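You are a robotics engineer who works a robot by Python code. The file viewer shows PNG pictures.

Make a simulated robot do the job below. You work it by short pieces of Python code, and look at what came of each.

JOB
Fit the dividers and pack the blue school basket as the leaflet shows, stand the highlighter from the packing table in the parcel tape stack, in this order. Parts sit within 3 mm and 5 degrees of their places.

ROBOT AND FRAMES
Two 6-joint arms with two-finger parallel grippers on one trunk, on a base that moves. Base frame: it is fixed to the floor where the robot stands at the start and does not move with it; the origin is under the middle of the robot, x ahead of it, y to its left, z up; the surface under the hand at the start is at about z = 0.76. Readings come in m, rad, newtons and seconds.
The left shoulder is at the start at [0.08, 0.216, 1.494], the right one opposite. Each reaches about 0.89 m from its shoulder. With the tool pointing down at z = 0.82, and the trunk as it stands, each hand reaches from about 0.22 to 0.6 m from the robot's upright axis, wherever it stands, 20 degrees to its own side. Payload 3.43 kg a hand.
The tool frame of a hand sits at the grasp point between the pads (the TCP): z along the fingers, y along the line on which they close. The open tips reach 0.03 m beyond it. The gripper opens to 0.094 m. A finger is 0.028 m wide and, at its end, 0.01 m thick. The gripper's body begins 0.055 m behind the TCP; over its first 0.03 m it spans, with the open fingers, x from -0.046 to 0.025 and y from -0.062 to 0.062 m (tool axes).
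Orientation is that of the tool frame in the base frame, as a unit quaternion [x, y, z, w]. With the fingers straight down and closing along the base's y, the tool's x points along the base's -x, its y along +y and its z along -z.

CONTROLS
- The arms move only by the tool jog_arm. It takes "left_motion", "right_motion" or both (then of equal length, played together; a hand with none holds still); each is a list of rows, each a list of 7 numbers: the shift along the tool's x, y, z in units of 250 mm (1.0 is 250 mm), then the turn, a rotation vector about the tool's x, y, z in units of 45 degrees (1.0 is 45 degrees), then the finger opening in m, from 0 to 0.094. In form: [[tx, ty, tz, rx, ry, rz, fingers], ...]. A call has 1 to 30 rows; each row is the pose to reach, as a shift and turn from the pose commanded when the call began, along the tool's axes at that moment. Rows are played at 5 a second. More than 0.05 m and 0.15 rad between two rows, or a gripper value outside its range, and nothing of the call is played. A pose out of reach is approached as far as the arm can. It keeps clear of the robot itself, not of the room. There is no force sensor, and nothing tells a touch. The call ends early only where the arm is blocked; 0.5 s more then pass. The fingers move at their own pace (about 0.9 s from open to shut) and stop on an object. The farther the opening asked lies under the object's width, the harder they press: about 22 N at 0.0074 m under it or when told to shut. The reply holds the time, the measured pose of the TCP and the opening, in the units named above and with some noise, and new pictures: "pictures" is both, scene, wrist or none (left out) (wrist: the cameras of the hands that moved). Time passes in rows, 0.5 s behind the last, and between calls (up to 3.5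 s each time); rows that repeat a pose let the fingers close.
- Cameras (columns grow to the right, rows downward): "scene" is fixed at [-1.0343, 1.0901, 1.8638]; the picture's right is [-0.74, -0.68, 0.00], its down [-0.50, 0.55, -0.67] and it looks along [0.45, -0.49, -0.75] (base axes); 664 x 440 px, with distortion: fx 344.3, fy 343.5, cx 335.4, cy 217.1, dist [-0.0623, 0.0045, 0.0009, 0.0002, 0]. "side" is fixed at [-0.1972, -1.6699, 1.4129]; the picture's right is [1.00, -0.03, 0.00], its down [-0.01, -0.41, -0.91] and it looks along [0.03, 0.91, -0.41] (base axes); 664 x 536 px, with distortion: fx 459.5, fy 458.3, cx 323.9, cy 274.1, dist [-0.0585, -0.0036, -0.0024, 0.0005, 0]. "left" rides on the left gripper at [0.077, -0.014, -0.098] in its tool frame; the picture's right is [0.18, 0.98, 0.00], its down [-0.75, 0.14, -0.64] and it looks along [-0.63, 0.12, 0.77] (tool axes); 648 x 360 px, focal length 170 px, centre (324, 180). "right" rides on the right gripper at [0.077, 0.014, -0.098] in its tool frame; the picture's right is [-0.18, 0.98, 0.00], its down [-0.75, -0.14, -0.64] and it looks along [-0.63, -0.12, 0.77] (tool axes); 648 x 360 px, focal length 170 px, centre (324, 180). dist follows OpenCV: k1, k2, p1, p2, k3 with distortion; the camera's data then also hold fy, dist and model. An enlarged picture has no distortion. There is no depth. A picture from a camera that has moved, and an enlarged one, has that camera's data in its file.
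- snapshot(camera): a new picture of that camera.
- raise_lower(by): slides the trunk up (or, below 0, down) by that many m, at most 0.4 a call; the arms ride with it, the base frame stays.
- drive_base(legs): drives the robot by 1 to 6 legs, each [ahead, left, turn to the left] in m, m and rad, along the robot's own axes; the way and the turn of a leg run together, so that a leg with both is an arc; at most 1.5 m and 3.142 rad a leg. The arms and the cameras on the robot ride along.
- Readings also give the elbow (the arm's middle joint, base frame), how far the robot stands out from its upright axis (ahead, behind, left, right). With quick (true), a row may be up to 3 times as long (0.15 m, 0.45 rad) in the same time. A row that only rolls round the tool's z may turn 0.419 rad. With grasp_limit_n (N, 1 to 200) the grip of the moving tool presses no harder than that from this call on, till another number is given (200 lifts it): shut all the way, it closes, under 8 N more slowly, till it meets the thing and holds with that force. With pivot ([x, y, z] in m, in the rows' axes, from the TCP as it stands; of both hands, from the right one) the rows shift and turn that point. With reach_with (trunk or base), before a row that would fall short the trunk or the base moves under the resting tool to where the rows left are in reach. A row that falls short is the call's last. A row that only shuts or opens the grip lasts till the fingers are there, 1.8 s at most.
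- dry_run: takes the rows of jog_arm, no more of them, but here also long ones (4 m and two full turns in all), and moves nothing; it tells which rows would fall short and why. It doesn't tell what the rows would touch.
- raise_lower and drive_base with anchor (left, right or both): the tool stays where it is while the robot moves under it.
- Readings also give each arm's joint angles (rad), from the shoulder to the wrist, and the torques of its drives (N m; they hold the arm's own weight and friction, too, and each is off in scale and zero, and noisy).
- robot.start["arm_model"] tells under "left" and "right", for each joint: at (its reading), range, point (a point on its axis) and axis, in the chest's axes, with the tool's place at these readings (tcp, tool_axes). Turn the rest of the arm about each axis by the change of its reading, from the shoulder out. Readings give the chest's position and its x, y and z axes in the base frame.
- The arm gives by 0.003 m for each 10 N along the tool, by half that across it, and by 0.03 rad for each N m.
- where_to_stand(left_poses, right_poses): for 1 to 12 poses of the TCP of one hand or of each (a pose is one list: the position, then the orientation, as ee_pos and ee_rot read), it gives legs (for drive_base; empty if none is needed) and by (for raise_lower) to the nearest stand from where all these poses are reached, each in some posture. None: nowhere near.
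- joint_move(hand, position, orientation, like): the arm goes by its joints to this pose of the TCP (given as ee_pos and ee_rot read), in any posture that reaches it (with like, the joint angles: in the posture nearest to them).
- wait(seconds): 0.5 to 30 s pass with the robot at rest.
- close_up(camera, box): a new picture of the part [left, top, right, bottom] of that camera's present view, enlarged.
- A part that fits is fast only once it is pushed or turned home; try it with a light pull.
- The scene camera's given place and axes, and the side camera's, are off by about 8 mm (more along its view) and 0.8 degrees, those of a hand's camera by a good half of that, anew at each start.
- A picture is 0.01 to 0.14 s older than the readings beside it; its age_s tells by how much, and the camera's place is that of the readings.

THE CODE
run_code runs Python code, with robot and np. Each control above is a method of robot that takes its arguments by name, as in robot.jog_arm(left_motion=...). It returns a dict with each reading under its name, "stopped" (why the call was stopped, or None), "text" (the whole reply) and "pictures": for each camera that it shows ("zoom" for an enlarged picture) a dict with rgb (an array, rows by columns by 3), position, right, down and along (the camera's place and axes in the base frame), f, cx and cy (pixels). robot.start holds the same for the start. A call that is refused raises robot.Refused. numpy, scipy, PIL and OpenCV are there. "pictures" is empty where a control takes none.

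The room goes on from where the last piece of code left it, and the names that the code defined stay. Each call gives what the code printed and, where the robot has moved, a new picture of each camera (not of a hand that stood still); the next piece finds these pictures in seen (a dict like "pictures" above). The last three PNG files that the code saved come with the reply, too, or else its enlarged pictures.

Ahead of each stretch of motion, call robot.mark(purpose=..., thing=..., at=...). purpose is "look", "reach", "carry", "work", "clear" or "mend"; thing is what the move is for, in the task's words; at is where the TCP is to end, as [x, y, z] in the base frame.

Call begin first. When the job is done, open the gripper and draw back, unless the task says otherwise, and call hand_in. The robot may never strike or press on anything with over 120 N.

Request:
begin()

```text
The code runs in /workdir/runs/start0.
t: 0.0
left_ee_pos: [0.467, 0.4628, 0.9996]
left_ee_rot: [0.0, 1.0, 0.001, 0.001]
left_width: 0.0939
left_joint angles: [0.569, 0.3, 0.0, 1.532, 0.0, -1.833, -0.569]
left_joint torques: [-0.53, 14.92, 0.42, 8.26, 0.09, 0.02, 0.08]
left_elbow: [0.2002, 0.2943, 1.1573]
right_ee_pos: [0.4594, 0.0381, 1.0585]
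right_ee_rot: [0.001, 1.0, 0.0, 0.0]
right_width: 0.0942
right_joint angles: [-0.59, 0.332, 0.0, 1.674, 0.0, -2.005, 0.59]
right_joint torques: [1.12, 16.69, -0.46, 5.55, 0.03, -0.06, -0.01]
right_elbow: [0.2086, -0.1305, 1.1625]
trunk travel left (down, up): [-0.825, 0.015]
robot x, y, heading: [-0.0014, -0.0007, 0.002]
stands out: [0.519, 0.332, 0.525, 0.312]
chest position: [0.0003, 0.0008, 1.4928]
chest axes: [[1.0, 0.0, -0.0002], [0.0, 1.0, -0.0001], [0.0002, 0.0001, 1.0]]
at 0 s; pictures: scene, right, left, side
```

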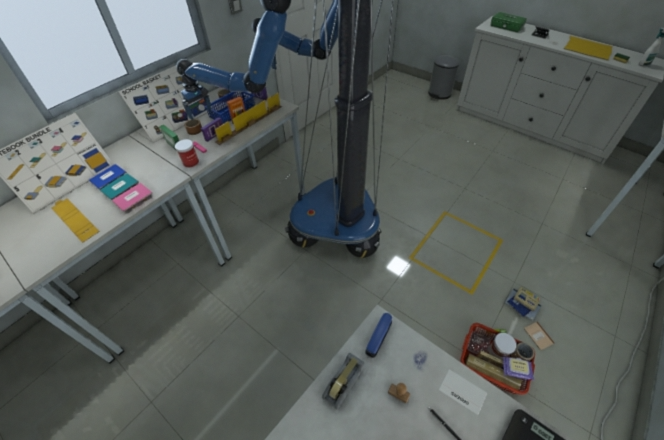

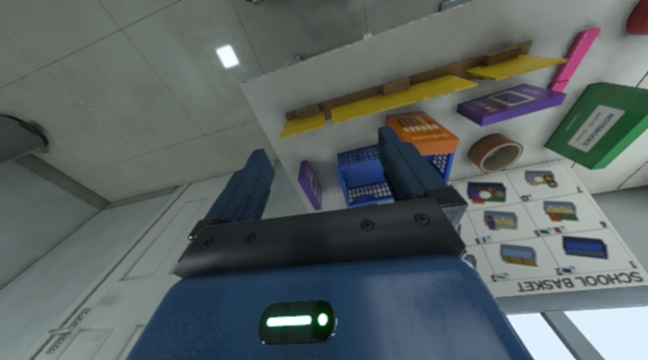

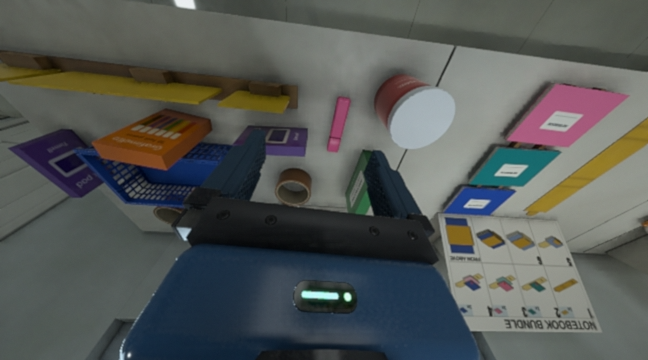

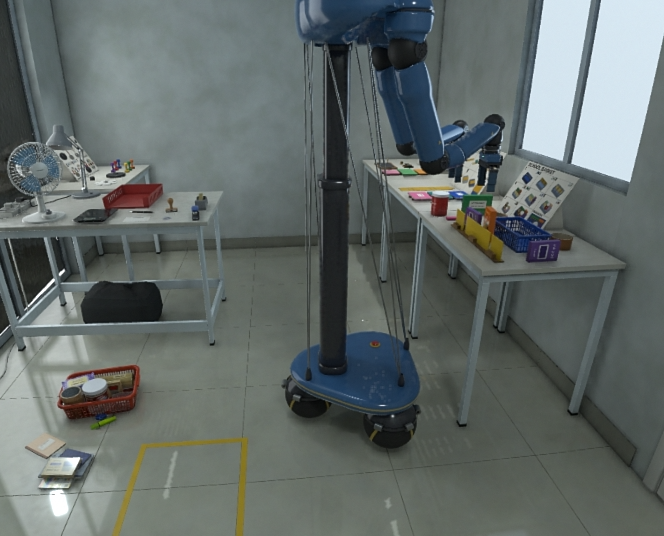

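```python
from PIL import Image
import cv2, json
print(robot.start.keys())
print(robot.start["arm_model"])
def save(p,name):
    Image.fromarray(np.asarray(p['rgb']).astype(np.uint8)).save(name)
r=robot.close_up(camera="right",box=[440,150,648,310]); z=r['pictures']['zoom']; print({k:v for k,v in z.items() if k!='rgb'}, z['rgb'].shape)
Image.fromarray(z['rgb'][::-1,::-1]).save('a.png')
r=robot.close_up(camera="side",box=[480,145,600,245]); save(r['pictures']['zoom'],'b.png')
r=robot.close_up(camera="scene",box=[110,55,300,185]); save(r['pictures']['zoom'],'c.png')
```

```text
dict_keys(['stopped', 'text', 't', 'left_ee_pos', 'left_ee_rot', 'left_width', 'left_joint angles', 'left_joint torques', 'left_elbow', 'right_ee_pos', 'right_ee_rot', 'right_width', 'right_joint angles', 'right_joint torques', 'right_elbow', 'trunk travel left (down, up)', 'robot x, y, heading', 'stands out', 'chest position', 'chest axes', 'pictures', 'arm_model'])
{'left': {'at': [0.56915, 0.29932, 0.0, 1.5324, 0.0, -1.83172, -0.56915], 'range': [[-1.8675, 1.8675], [-1.15192, 2.16421], [0.0, 0.0], [0.03491, 2.56563], [-2.86234, 2.86234], [-2.00713, 2.00713], [-3.00197, 3.00197]], 'point': [[0.0796, 0.2155, 0.1021], [0.0797, 0.2155, 0.0003], [0.1067, 0.2328, -0.1036], [0.1996, 0.2922, -0.3351], [0.2903, 0.3502, -0.3446], [0.4661, 0.4627, -0.2888], [0.4661, 0.4627, -0.3588]], 'axis': [[-0.0002, -0.0001, 1.0], [0.5389, -0.8423, 0.0], [0.0, 0.0, 0.0], [0.5389, -0.8423, 0.0], [-0.8138, -0.5206, -0.2583], [0.5389, -0.8423, 0.0], [-0.0002, -0.0002, 1.0]], 'slides': [False, False, False, False, False, False, False], 'tcp': [0.4661, 0.4627, -0.4938], 'tool_axes': [[-1.0, 0.0, -0.0002], [0.0, 1.0, 0.0002], [0.0002, 0.0002, -1.0]]}, 'right': {'at': [-0.59044, 0.33091, 0.0, 1.67412, 0.0, -2.00503, 0.59044],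 'range': [[-1.8675, 1.8675], [-1.15192, 2.16421], [0.0, 0.0], [0.03491, 2.56563], [-2.86234, 2.86234], [-2.00713, 2.00713], [-3.00197, 3.00197]], 'point': [[0.0796, -0.2158, 0.1021], [0.0797, -0.2158, 0.0002], [0.109, -0.1961, -0.1026], [0.2066, -0.1307, -0.3305], [0.2961, -0.0707, -0.3213], [0.4588, 0.0383, -0.2304], [0.4589, 0.0384, -0.3004]], 'axis': [[0.0002, 0.0001, -1.0], [0.5568, -0.8307, 0.0], [0.0, 0.0, 0.0], [0.5568, -0.8307, 0.0], [0.7535, 0.505, 0.421], [0.5568, -0.8307, 0.0001], [0.0003, 0.0001, -1.0]], 'slides': [False, False, False, False, False, False, False], 'tcp': [0.4589, 0.0384, -0.4354], 'tool_axes': [[-1.0, 0.0, -0.0003], [0.0, 1.0, 0.0001], [0.0003, 0.0001, -1.0]]}}
{'position': array([0.3816, 0.0533, 1.1552]), 'right': array([1.846e-01, 9.828e-01, 4.000e-04]), 'down': array([ 0.7525, -0.1416,  0.6432]), 'along': array([ 0.6322, -0.1185, -0.7657]), 'f': 382.2, 'cx': -81.0, 'cy': 67.5, 'age_s': 0.114} (360, 648, 3)
at 0 s; pictures: a.png, b.png, c.png
```

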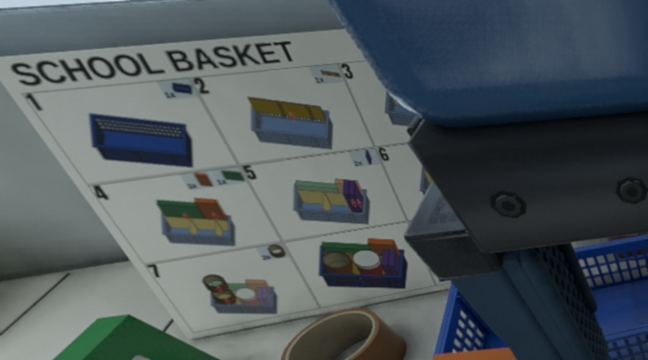

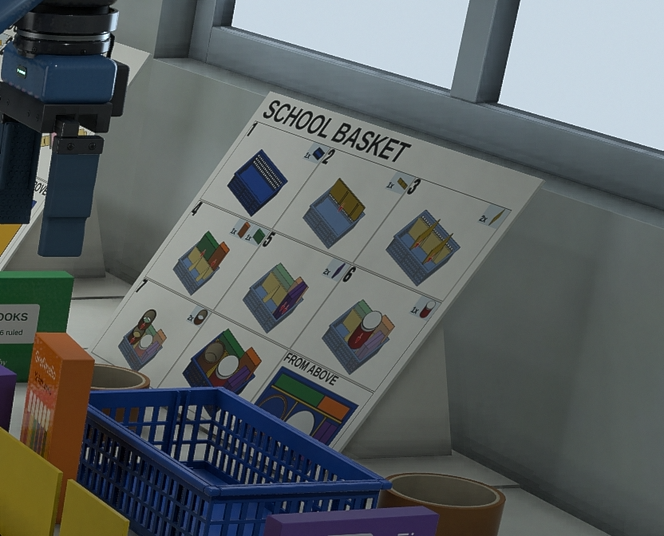

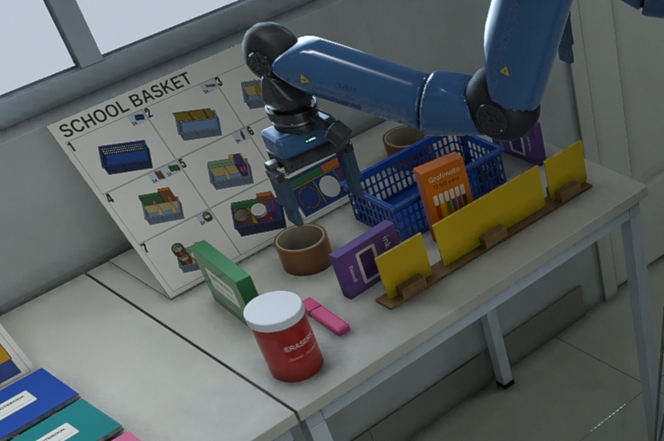

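```python
def zoom(cam,box,name=None,flip=False):
    r=robot.close_up(camera=cam,box=box); z=r['pictures']['zoom']
    if name:
        im=z['rgb']
        if flip: im=im[::-1,::-1]
        Image.fromarray(np.ascontiguousarray(im)).save(name)
    return z
z=zoom("side",[515,165,575,205],'a.png');print(z['f'],z['rgb'].shape)
z=zoom("side",[495,185,555,235],'b.png');print(z['f'])
z=zoom("scene",[120,70,215,140],'c.png');print(z['f'])
```

```text
4832.7 (536, 664, 3)
4820.1
2015.3
at 0 s; pictures: a.png, b.png, c.png
```

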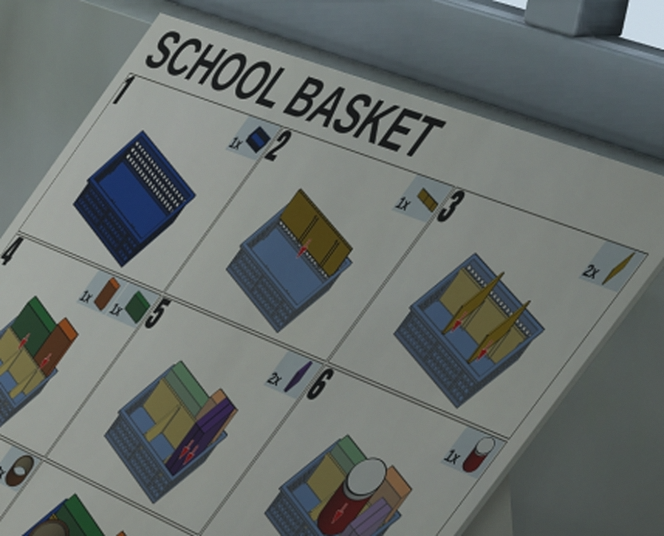

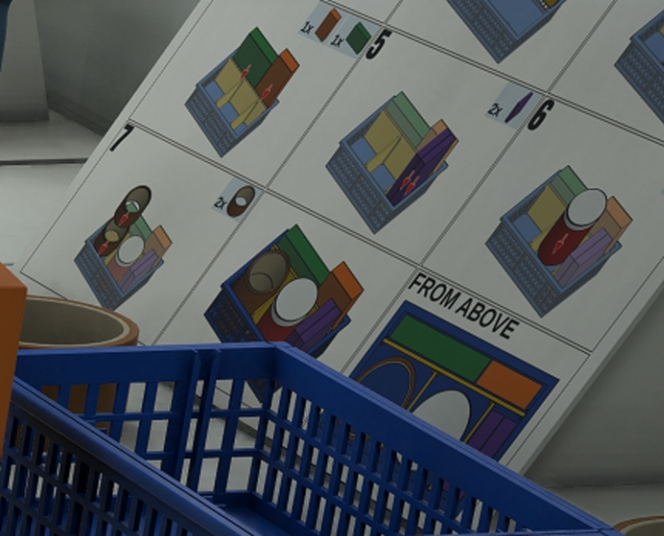

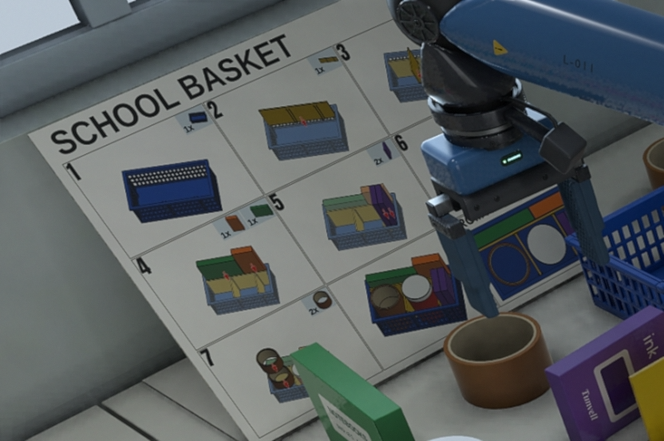

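```python
z=zoom("side",[420,180,590,290],'a.png');print(z['f'],z['rgb'].shape)
z=zoom("side",[480,205,580,275],'b.png');print(z['f'])
z=zoom("scene",[190,85,290,150],'c.png');print(z['f'])
```

```text
1737.3 (536, 664, 3)
2933.3
2217.7
at 0 s; pictures: a.png, b.png, c.png
```

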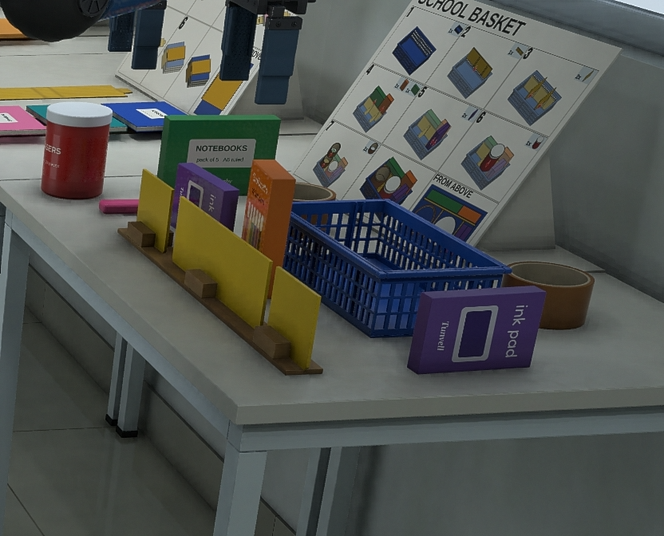

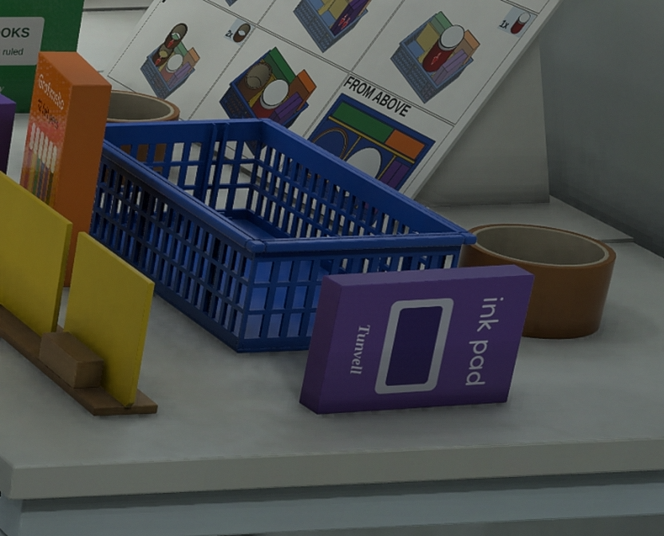

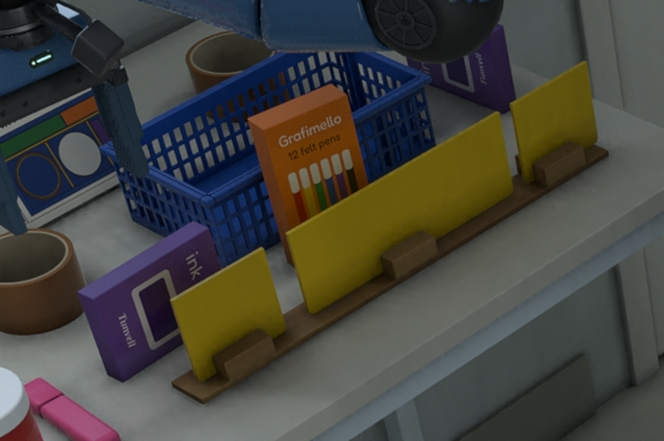

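```python
import pickle, os
V={}
def keep(name,z):
    V[name]={k:(np.array(v) if isinstance(v,(list,np.ndarray)) else v) for k,v in z.items()}
    return V[name]
def Z(cam,box,name,out=None):
    z=robot.close_up(camera=cam,box=box)['pictures']['zoom']
    keep(name,z)
    Image.fromarray(z['rgb']).save(out or (name+'.png'))
    return V[name]
for k,p in robot.start['pictures'].items():
    keep(k+'0',p); print(k,{a:b for a,b in p.items() if a!='rgb'})
z=Z('right',[270,30,486,150],'r1');print({a:b for a,b in z.items() if a!='rgb'})
z=Z('right',[290,110,470,210],'r2')
z=Z('right',[432,20,648,180],'r3')
```

```text
scene {'position': array([-1.0343,  1.0901,  1.8638]), 'right': array([-0.7359, -0.6771,  0.    ]), 'down': array([-0.5046,  0.5484, -0.6668]), 'along': array([ 0.4515, -0.4907, -0.7452]), 'f': 344.3, 'cx': 335.4, 'cy': 217.1, 'fy': 343.5, 'dist': array([-0.0623,  0.0045,  0.0009,  0.0002,  0.    ]), 'model': 'radial', 'age_s': 0.125}
right {'position': array([0.3816, 0.0533, 1.1552]), 'right': array([1.846e-01, 9.828e-01, 4.000e-04]), 'down': array([ 0.7525, -0.1416,  0.6432]), 'along': array([ 0.6322, -0.1185, -0.7657]), 'f': 169.9, 'cx': 324.0, 'cy': 180.0, 'age_s': 0.114}
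left {'position': array([0.3902, 0.4478, 1.0978]), 'right': array([-1.834e-01,  9.830e-01,  4.000e-04]), 'down': array([0.754 , 0.1404, 0.6416]), 'along': array([ 0.6307,  0.1179, -0.767 ]), 'f': 169.9, 'cx': 324.0, 'cy': 180.0, 'age_s': 0.124}
side {'position': array([-0.1972, -1.6699,  1.4129]), 'right': array([ 0.9996, -0.0273,  0.    ]), 'down': array([-0.0111, -0.4053, -0.9141]), 'along': array([ 0.025 ,  0.9138, -0.4055]), 'f': 459.5, 'cx': 323.9, 'cy': 274.1, 'fy': 458.3, 'dist': array([-0.0585, -0.0036, -0.0024,  0.0005,  0.    ]), 'model': 'radial', 'age_s': 0.113}
{'position': array([0.3816, 0.0533, 1.1552]), 'right': array([1.846e-01, 9.828e-01, 4.000e-04]), 'down': array([ 0.7525, -0.1416,  0.6432]), 'along': array([ 0.6322, -0.1185, -0.7657]), 'f': 509.6, 'cx': 162.0, 'cy': 450.0, 'age_s': 0.114}
at 0 s; pictures: r1.png, r2.png, r3.png
```

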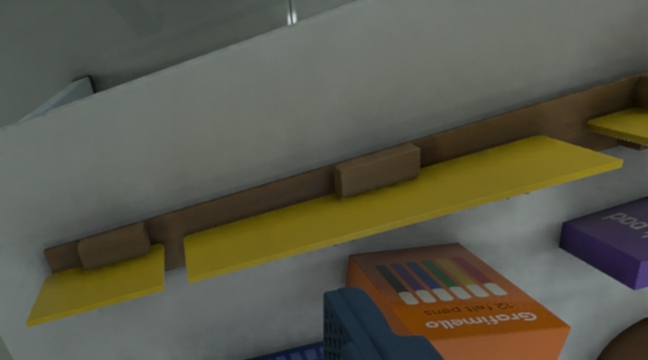

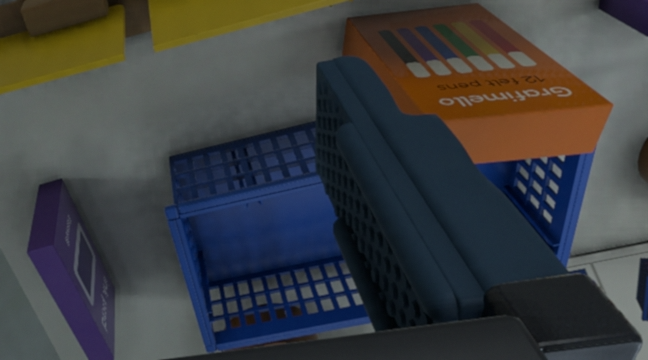

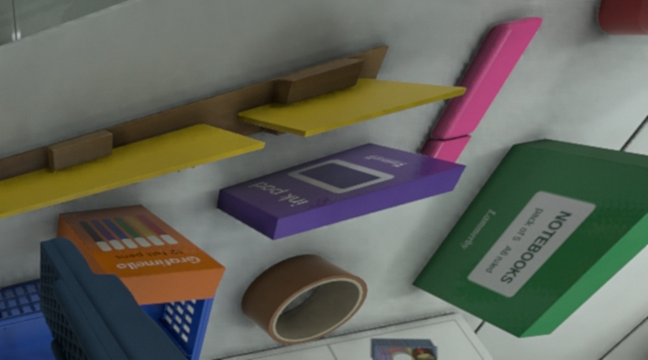

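```python
z=Z('left',[0,40,216,160],'l1')
z=Z('left',[0,105,240,238],'l2')
z=Z('left',[215,70,467,210],'l3')
```

```text
at 0 s; pictures: l1.png, l2.png, l3.png
```

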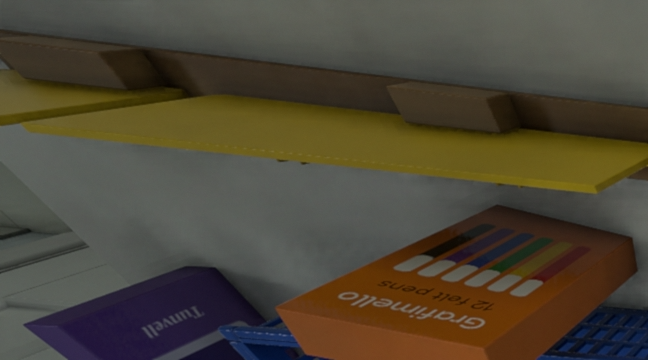

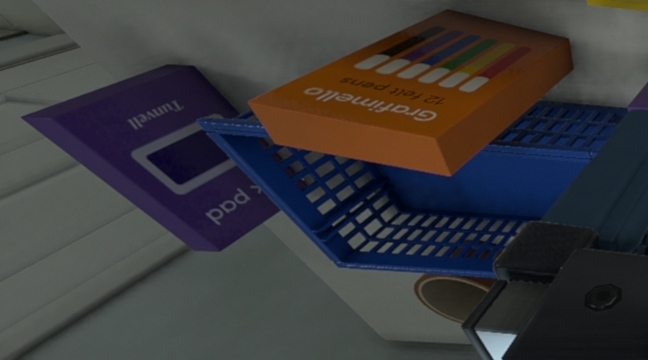

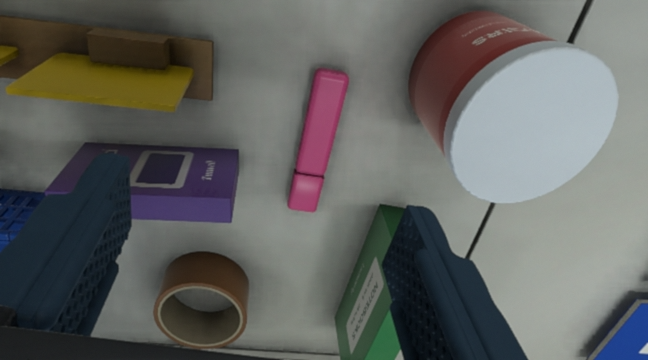

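```python
from scipy.spatial.transform import Rotation as Rot
from scipy.optimize import least_squares
def ray(v,u,w):
    v=V[v] if isinstance(v,str) else v
    x=(u-v['cx'])/v['f']; y=(w-v['cy'])/v.get('fy',v['f'])
    if 'dist' in v and v['dist'] is not None:
        p=cv2.undistortPoints(np.array([[[x,y]]],float),np.eye(3),np.array(v['dist'],float))[0,0]; x,y=p
    d=v['along']+x*v['right']+y*v['down']
    return v['position'].astype(float),d/np.linalg.norm(d)
def onz(v,u,w,z):
    o,d=ray(v,u,w); return o+d*(z-o[2])/d[2]
def tri(obs):
    A=np.zeros((3,3));b=np.zeros(3);R=[]
    for v,u,w in obs:
        o,d=ray(v,u,w);M=np.eye(3)-np.outer(d,d);A+=M;b+=M@o;R.append((M,o))
    p=np.linalg.solve(A,b)
    return np.round(p,4),[round(float(np.linalg.norm(M@(p-o)))*1000,1) for M,o in R]
def proj(v,P):
    v=V[v] if isinstance(v,str) else v
    P=np.atleast_2d(P)-v['position']
    z=P@v['along'];x=P@v['right']/z;y=P@v['down']/z
    if 'dist' in v and v['dist'] is not None:
        k1,k2,p1,p2,k3=v['dist'];r2=x*x+y*y;k=1+k1*r2+k2*r2*r2
        x,y=x*k+2*p1*x*y+p2*(r2+2*x*x),y*k+p1*(r2+2*y*y)+2*p2*x*y
    return np.stack([v['cx']+v['f']*x,v['cy']+v.get('fy',v['f'])*y],1)
Z('side',[420,180,590,290],'s1','/tmp/x.png');Z('side',[480,205,580,275],'s2','/tmp/x.png');Z('scene',[190,85,290,150],'c1','/tmp/x.png');Z('scene',[110,55,300,185],'c2','/tmp/x.png')
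print('long top R',tri([('r1',189,279),('l1',22,126),('s1',272,262),('c1',499,113)]))
print('long top L',tri([('r1',622,163),('l1',597,191),('s1',181,196),('c1',287,234)]))
print('long top R',tri([('r1',189,279),('l1',22,126)]))
print('long top L',tri([('r1',622,163),('l1',597,191)]))
print('short L top', tri([('r3',466,91),('l3',173,110)]), tri([('r3',305,135),('l3',7,91)]))
print('ink L top', tri([('r3',465,165),('l3',232,199)]), tri([('r3',273,239),('l3',47,195)]))
print('pen top', tri([('r2',612,104),('l2',438,141)]),tri([('r2',596,151),('l2',450,176)]))
print('pen bot', tri([('r2',478,4),('l2',569,39)]),tri([('r2',347,18),('l2',448,9)]))
print('rack corner', tri([('r3',387,46),('l3',213,41)]))
print('hl', tri([('r3',520,19),('l3',332,70)]))
print('basket RN', tri([('r2',167,209),('l2',197,120),('s2',258,246)]))
print('basket RF', tri([('r2',207,351),('l2',338,266),('s2',474,237)]))
print('basket LF', tri([('s2',268,121),('c1',104,146)]))
print('basket LN', tri([('r2',594,153),('c1',208,200)]))
```

```text
long top R (array([0.5103, 0.0332, 0.8341]), [14.0, 4.1, 6.8, 13.6])
long top L (array([0.4903, 0.2775, 0.8358]), [13.8, 7.3, 10.4, 12.5])
long top R (array([0.5079, 0.0474, 0.8433]), [2.3, 2.3])
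long top L (array([0.4887, 0.2881, 0.8446]), [3.6, 3.6])
short L top (array([0.478 , 0.4042, 0.8488]), [4.0, 4.0]) (array([0.4866, 0.3137, 0.8453]), [3.1, 3.1])
ink L top (array([0.5311, 0.4425, 0.8435]), [3.2, 3.2]) (array([0.56  , 0.3223, 0.8413]), [4.0, 4.0])
pen top (array([0.5525, 0.2519, 0.8967]), [2.6, 2.6]) (array([0.5753, 0.2504, 0.8985]), [1.6, 1.6])
pen bot (array([0.5509, 0.2498, 0.7613]), [2.4, 2.4]) (array([0.545 , 0.1696, 0.7596]), [2.1, 2.1])
rack corner (array([0.4575, 0.4149, 0.7667]), [3.8, 3.8])
hl (array([0.4579, 0.4973, 0.7737]), [4.7, 4.7])
basket RN (array([0.6284, 0.0311, 0.8187]), [6.9, 7.2, 5.8])
basket RF (array([0.7729, 0.0445, 0.82  ]), [6.5, 6.3, 6.8])
basket LF (array([0.7444, 0.2791, 0.8202]), [3.2, 3.2])
basket LN (array([0.5998, 0.2792, 0.8415]), [15.0, 15.0])
at 0 s; pictures: x.png
```

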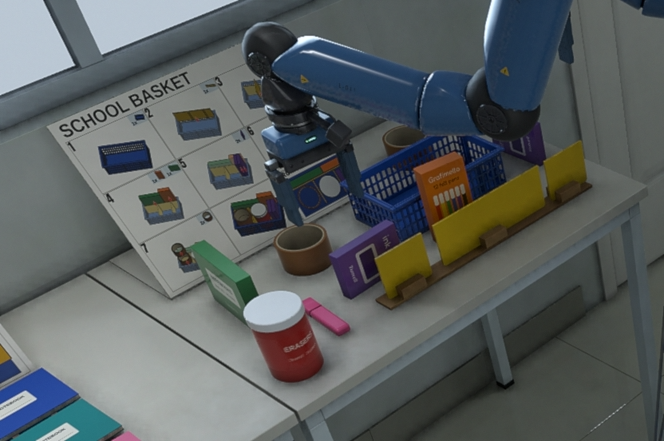

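```python
z=Z('side',[495,155,585,240],'s3','a.png')
z=Z('side',[490,208,550,248],'s4','b.png')
z=Z('scene',[150,100,215,143],'c3','c.png')
```

```text
at 0 s; pictures: a.png, b.png, c.png
```

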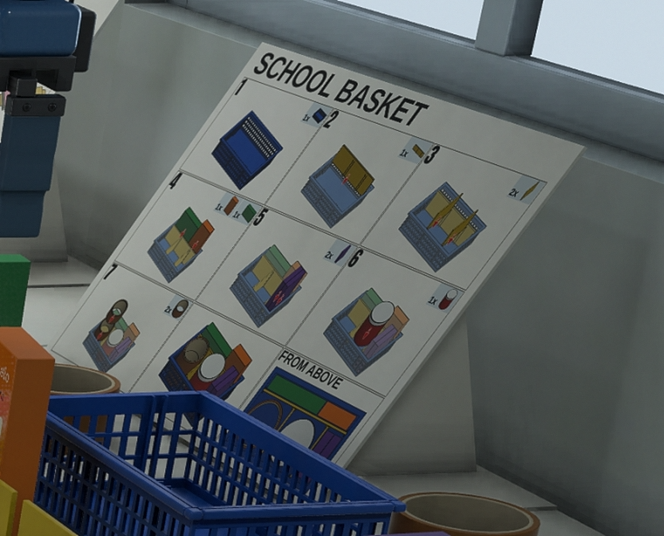

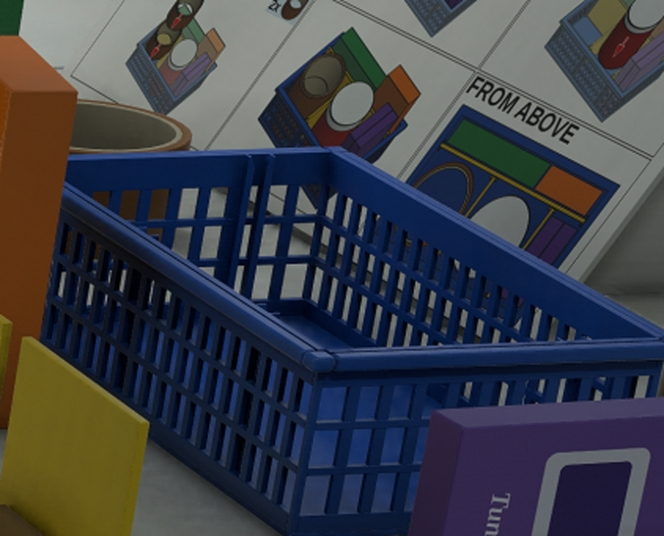

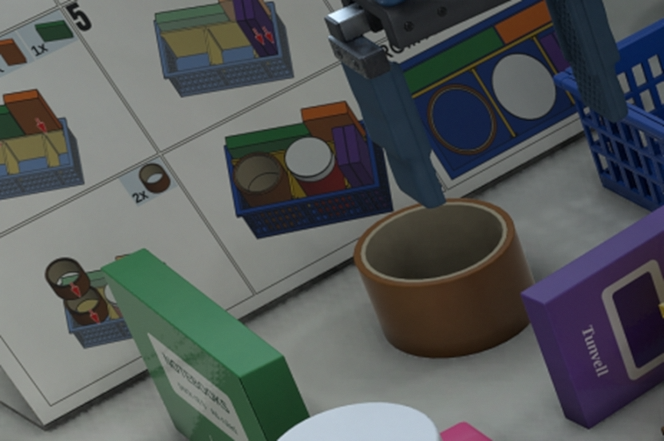

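```python
src=np.array([(243,77),(333,110),(434,144),(177,171),(262,205),(360,247),(468,291),(112,261),(194,301),(284,347),(385,397)],float)
dst=np.array([(0,0),(1,0),(2,0),(0,1),(1,1),(2,1),(3,1),(0,2),(1,2),(2,2),(3,2)],float)
H,_=cv2.findHomography(dst,src)
def gridpix(c,r):
    p=H@np.array([c,r,1.]);return p[:2]/p[2]
def rect_panel(c,r,name):
    # 6x picture round the panel
    pts=np.array([gridpix(c+a,r+b) for a in(0,1) for b in (0,1)])
    P=[V['s3']['position']+2*ray('s3',*p)[1] for p in pts]
    q=proj('side0',np.array(P)); lo=q.min(0)-2; hi=q.max(0)+2
    z=Z('side',[int(lo[0]),int(lo[1]),int(hi[0])+1,int(hi[1])+1],name,'/tmp/x.png')
    s=proj(name,np.array(P)).astype(np.float32)
    d=np.array([(0,0),(0,400),(500,0),(500,400)],np.float32)
    return cv2.warpPerspective(z['rgb'],cv2.getPerspectiveTransform(s,d),(500,400),flags=cv2.INTER_CUBIC)
ims=[[rect_panel(c,r,'pp') for c in range(3)] for r in range(3)]
im=np.vstack([np.hstack(r) for r in ims])
im=np.clip(im.astype(float)*1.8,0,255).astype(np.uint8)
os.remove('/tmp/x.png')
Image.fromarray(im).save('a.png')
```

```text
at 0 s; pictures: a.png
```

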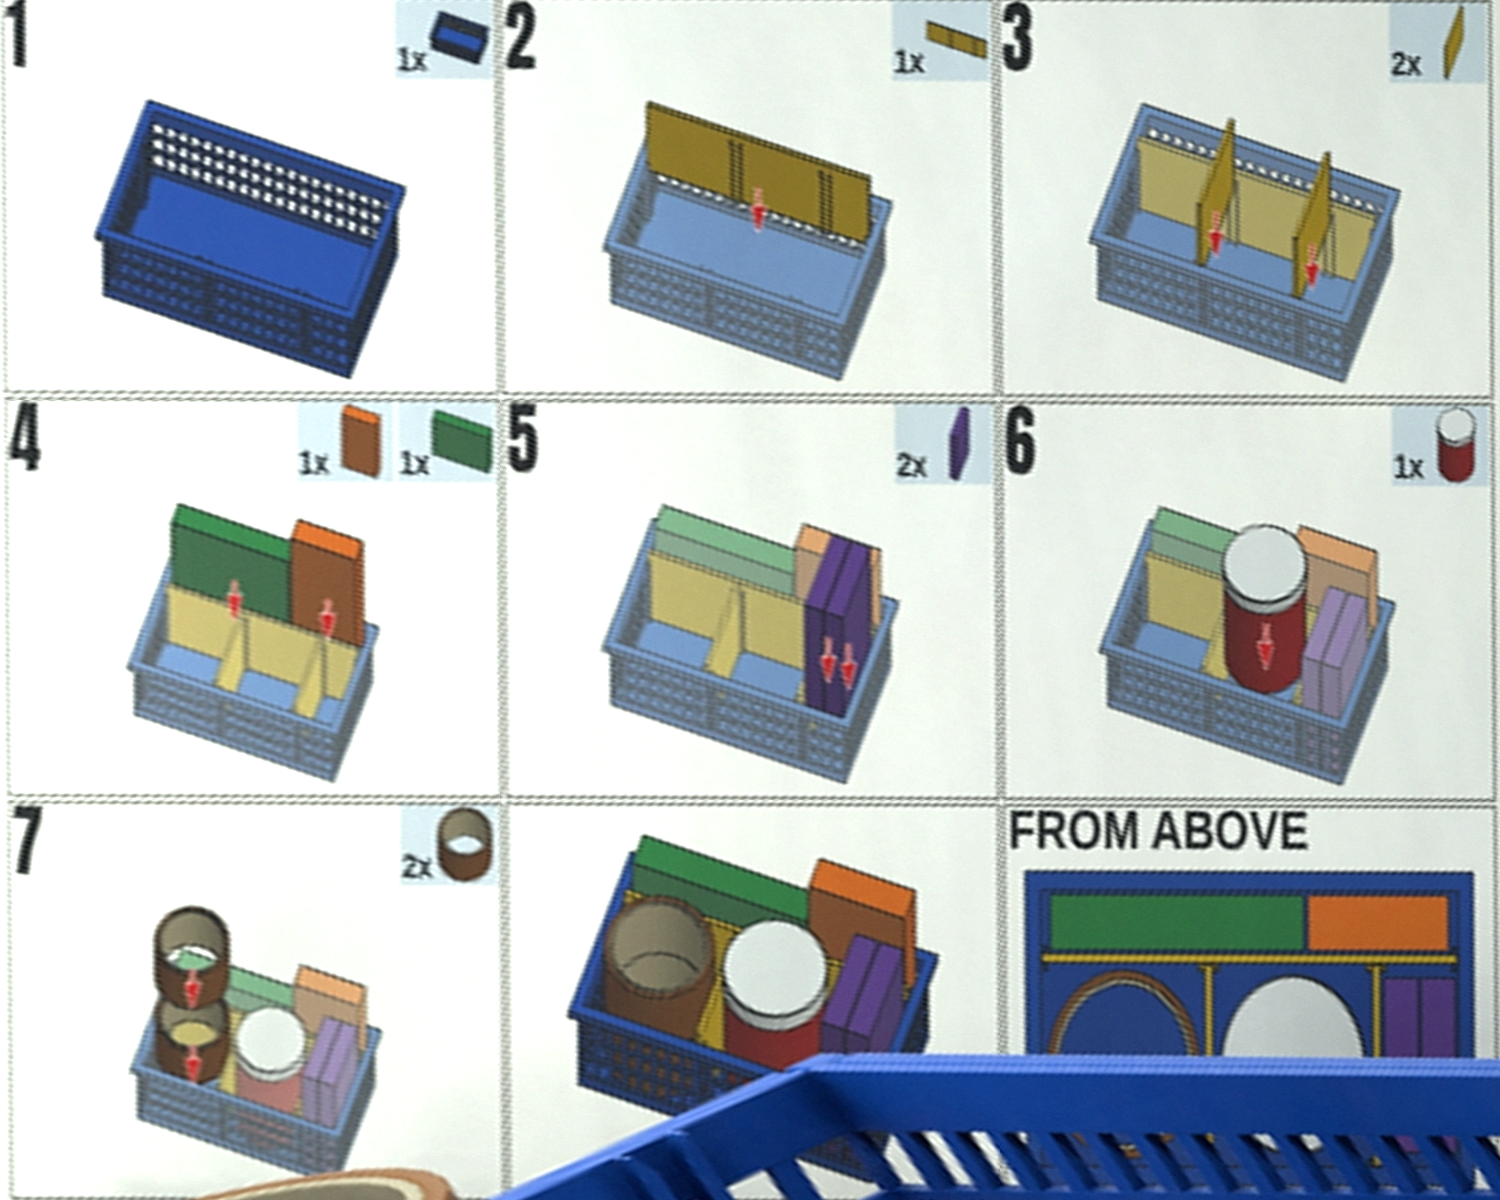

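```python
import time
t0=time.time()
r=robot.snapshot(camera='left'); print(r.keys()); print(r['text']); print(time.time()-t0)
t0=time.time()
r=robot.close_up(camera='left',box=[108,60,216,120]); z=r['pictures']['zoom']; print({a:b for a,b in z.items() if a!='rgb'}); print(r['text']);print(time.time()-t0)
```

```text
dict_keys(['stopped', 'text', 'taken', 'pictures'])
taken
1.3692896366119385
{'position': array([0.3902, 0.4478, 1.0978]), 'right': array([-1.834e-01,  9.830e-01,  4.000e-04]), 'down': array([0.754 , 0.1404, 0.6416]), 'along': array([ 0.6307,  0.1179, -0.767 ]), 'f': 1019.2, 'cx': 1296.0, 'cy': 720.0, 'age_s': 0.124}
6.00 times; it has an f, cx and cy of its own
0.9755265712738037
at 0 s; pictures: 034_zoom.png
```

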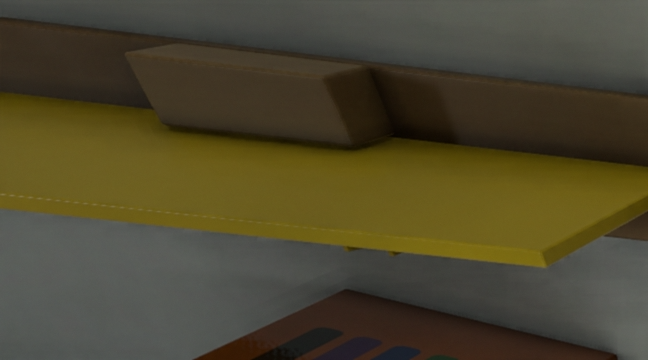

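```python
lib = r'''
import numpy as np, cv2, time, os, pickle
from PIL import Image
from scipy.spatial.transform import Rotation as Rot
from scipy.optimize import least_squares
def Kmat(v): return np.array([[v['f'],0,v['cx']-0.5],[0,v['f'],v['cy']-0.5],[0,0,1.]])
def Rmat(v):
    M=np.array([v['right'],v['down'],v['along']],float)
    u,s,vt=np.linalg.svd(M); return u@vt   # world->cam
def mosaic_hand(cam,name,box=(0,0,648,240),k=6):
    tw,th=648//k,360//k
    l,t,r,b=box
    nx=int(np.ceil((r-l)/tw)); ny=int(np.ceil((b-t)/th))
    l=min(l,648-nx*tw); t=min(t,360-ny*th)
    big=np.zeros((ny*360,nx*648,3),np.uint8)
    for j in range(ny):
        for i in range(nx):
            z=robot.close_up(camera=cam,box=[l+i*tw,t+j*th,l+(i+1)*tw,t+(j+1)*th])['pictures']['zoom']
            big[j*360:(j+1)*360,i*648:(i+1)*648]=z['rgb']
            if i==0 and j==0: z0=z
    v={a:(np.array(x,float) if a in('position','right','down','along') else x) for a,x in z0.items() if a!='rgb'}
    v['rgb']=big; v['cam']=cam; v['state']=dict(STATE); V[name]=v; return v
def mosaic_fixed(cam,name,box,k=6):
    W,Hh=(664,440) if cam=='scene' else (664,536)
    v0=V[cam+'0']
    tw,th=W/k,Hh/k
    l,t,r,b=box
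    f=v0['f']*k*1.15
    o,a=ray(v0,(l+r)/2,(t+b)/2)
    rt=np.cross(a,[0,0,1.]);rt/=np.linalg.norm(rt);dn=np.cross(a,rt)
    v=dict(position=v0['position'].astype(float),right=rt,down=dn,along=a,f=f,cx=0,cy=0,cam=cam)
    q=np.array([proj(v,o+ray(v0,x,y)[1])[0] for x in(l,r) for y in(t,b)])
    lo=np.floor(q.min(0));hi=np.ceil(q.max(0));v['cx']=-lo[0];v['cy']=-lo[1]
    sz=(int(hi[0]-lo[0]),int(hi[1]-lo[1]))
    acc=np.zeros((sz[1],sz[0],3),np.float32);wt=np.zeros((sz[1],sz[0]),np.float32)
    tw*=0.8;th*=0.8
    nx=max(1,int(np.ceil((r-l)/(tw*0.8))));ny=max(1,int(np.ceil((b-t)/(th*0.8))))
    for j in range(ny):
        for i in range(nx):
            cx=l+(i+.5)*(r-l)/nx;cy=t+(j+.5)*(b-t)/ny
            z=robot.close_up(camera=cam,box=[int(max(0,cx-tw/2)),int(max(0,cy-th/2)),int(min(W,cx+tw/2)),int(min(Hh,cy+th/2))])['pictures']['zoom']
            Hm=Kmat(v)@Rmat(v)@Rmat(z).T@np.linalg.inv(Kmat(z))
            h,w=z['rgb'].shape[:2]
            m=np.outer(np.minimum(np.arange(h),np.arange(h)[::-1]),np.minimum(np.arange(w),np.arange(w)[::-1])).astype(np.float32)**2
            m=cv2.warpPerspective(m,Hm,sz)
            acc+=cv2.warpPerspective(z['rgb'].astype(np.float32),Hm,sz,flags=cv2.INTER_CUBIC,borderMode=cv2.BORDER_REPLICATE)*m[...,None];wt+=m
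    v['rgb']=np.clip(acc/np.maximum(wt,1e-6)[...,None],0,255).astype(np.uint8);v['state']=dict(STATE);V[name]=v;return v
def show(name,box=None,s=1.0,out='a.png',gain=1.0,grid=0,lines=None,pts=None,gamma=1.0):
    v=V[name] if isinstance(name,str) else name
    im=v['rgb']
    if box is None: box=(0,0,im.shape[1],im.shape[0])
    l,t,r,b=[int(x) for x in box]
    M=np.array([[s,0,-l*s+(s-1)/2],[0,s,-t*s+(s-1)/2]])
    if s<1: im=cv2.GaussianBlur(im,(0,0),0.4/s)
    c=cv2.warpAffine(im,M,(int((r-l)*s),int((b-t)*s)),flags=cv2.INTER_CUBIC)
    c=np.clip(255*(c/255.*gain)**gamma,0,255).astype(np.uint8).copy()
    if grid:
        for x in range(int(np.ceil(l/grid))*grid,r,grid):
            cv2.line(c,(int((x-l)*s),0),(int((x-l)*s),8),(255,255,0),1);cv2.putText(c,str(x),(int((x-l)*s)+2,20),0,0.4,(255,255,0),1)
            for y in range(int(np.ceil(t/grid))*grid,b,grid): cv2.drawMarker(c,(int((x-l)*s),int((y-t)*s)),(255,255,255),cv2.MARKER_CROSS,5,1)
        for y in range(int(np.ceil(t/grid))*grid,b,grid):
            cv2.line(c,(0,int((y-t)*s)),(8,int((y-t)*s)),(255,255,0),1);cv2.putText(c,str(y),(10,int((y-t)*s)+4),0,0.4,(255,255,0),1)
    f=lambda p:(int(np.clip(((p[0]-l)*s-0.5)*16,-1e6,1e6)),int(np.clip(((p[1]-t)*s-0.5)*16,-1e6,1e6)))
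    if lines is not None:
        for L in lines:
            col=L[2] if len(L)>2 else (255,0,0)
            cv2.line(c,f(L[0]),f(L[1]),col,1,cv2.LINE_AA,4)
    if pts is not None:
        for p in pts: cv2.circle(c,f(p),40,(0,255,0),1,cv2.LINE_AA,4)
    if out: Image.fromarray(c).save(out)
    return c
'''
open('lib1.py','w').write(lib); exec(lib)
STATE={k:v for k,v in robot.start.items() if k not in('pictures','text','arm_model')}
t0=time.time()
mosaic_hand('left','L0',(0,0,540,300)); mosaic_hand('right','R0',(216,0,648,300))
mosaic_fixed('side','S0',(420,150,600,290)); mosaic_fixed('scene','C0',(115,55,300,185))
print(time.time()-t0,[V[k]['rgb'].shape for k in('L0','R0','S0','C0')])
show('S0',out='a.png',gain=1.4,grid=100);show('C0',out='b.png',gain=1.4,grid=100)
```

```text
69.53471875190735 [(1800, 3240, 3), (1800, 2592, 3), (1025, 1230, 3), (1040, 1334, 3)]
at 0 s; pictures: a.png, b.png
```

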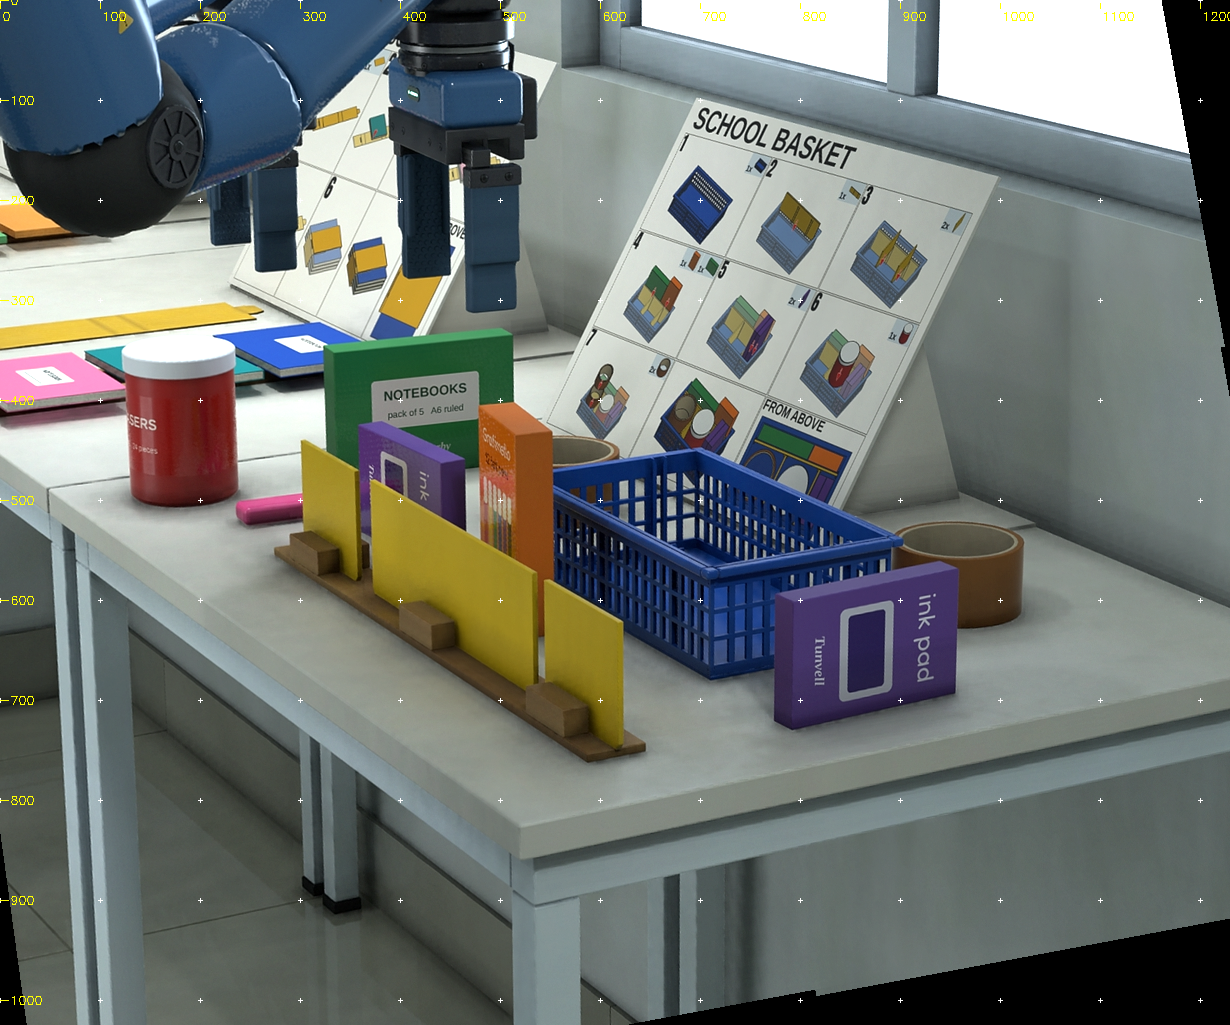

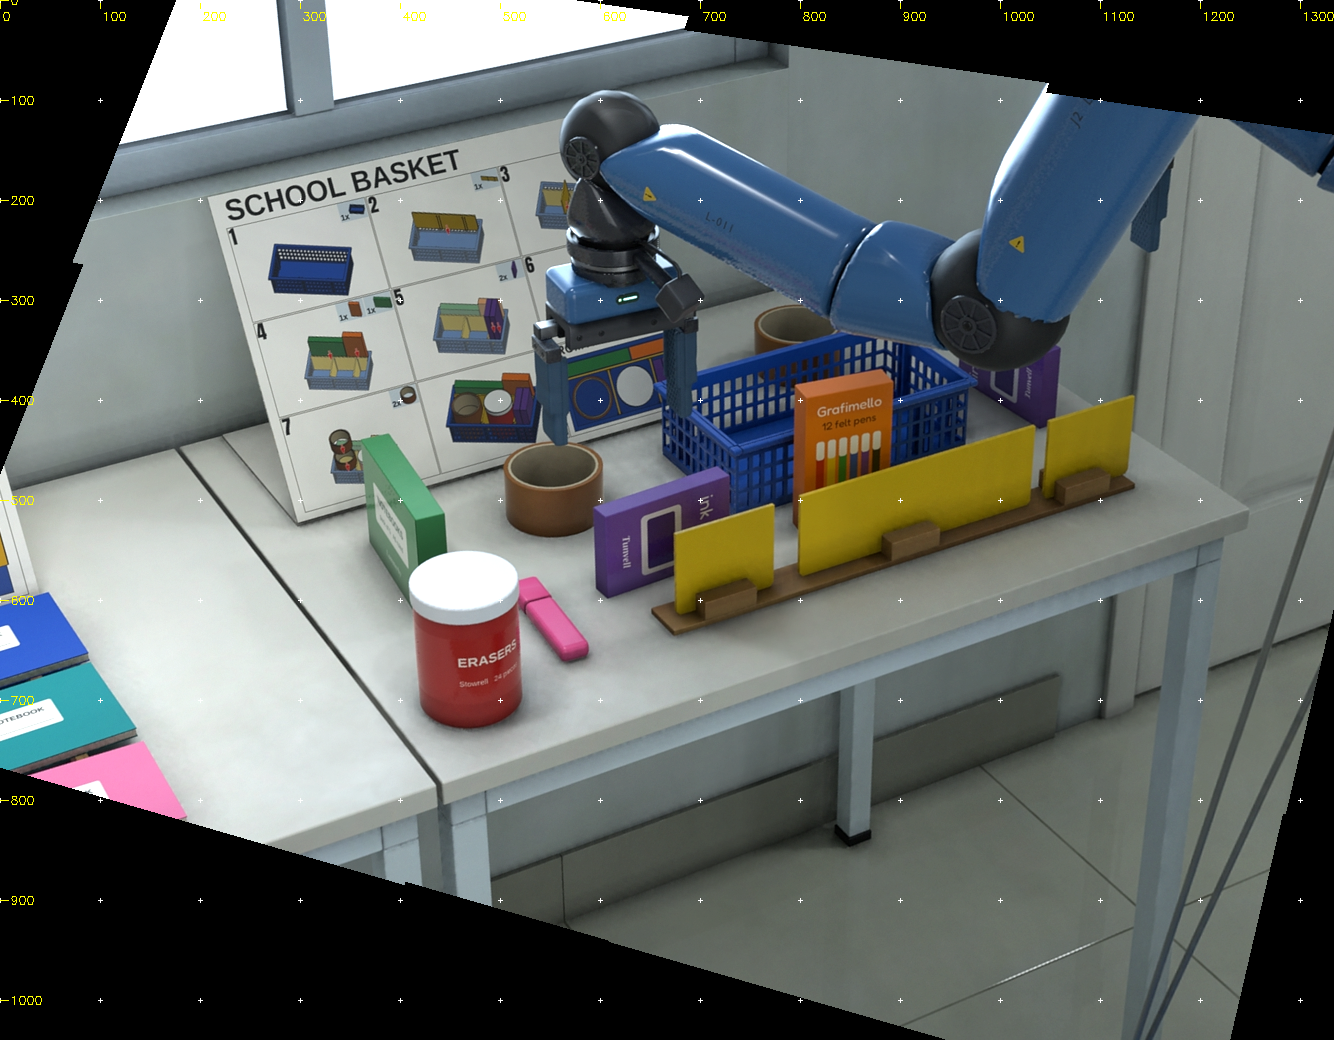

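```python
show('L0',(0,200,1500,1400),s=1,out='a.png',gain=1.8,grid=100);show('L0',(1400,300,2900,1500),s=1,out='b.png',gain=1.4,grid=100)
show('R0',(100,200,1600,1350),s=1,out='c.png',gain=1.6,grid=100)
```

```text
at 0 s; pictures: a.png, b.png, c.png
```

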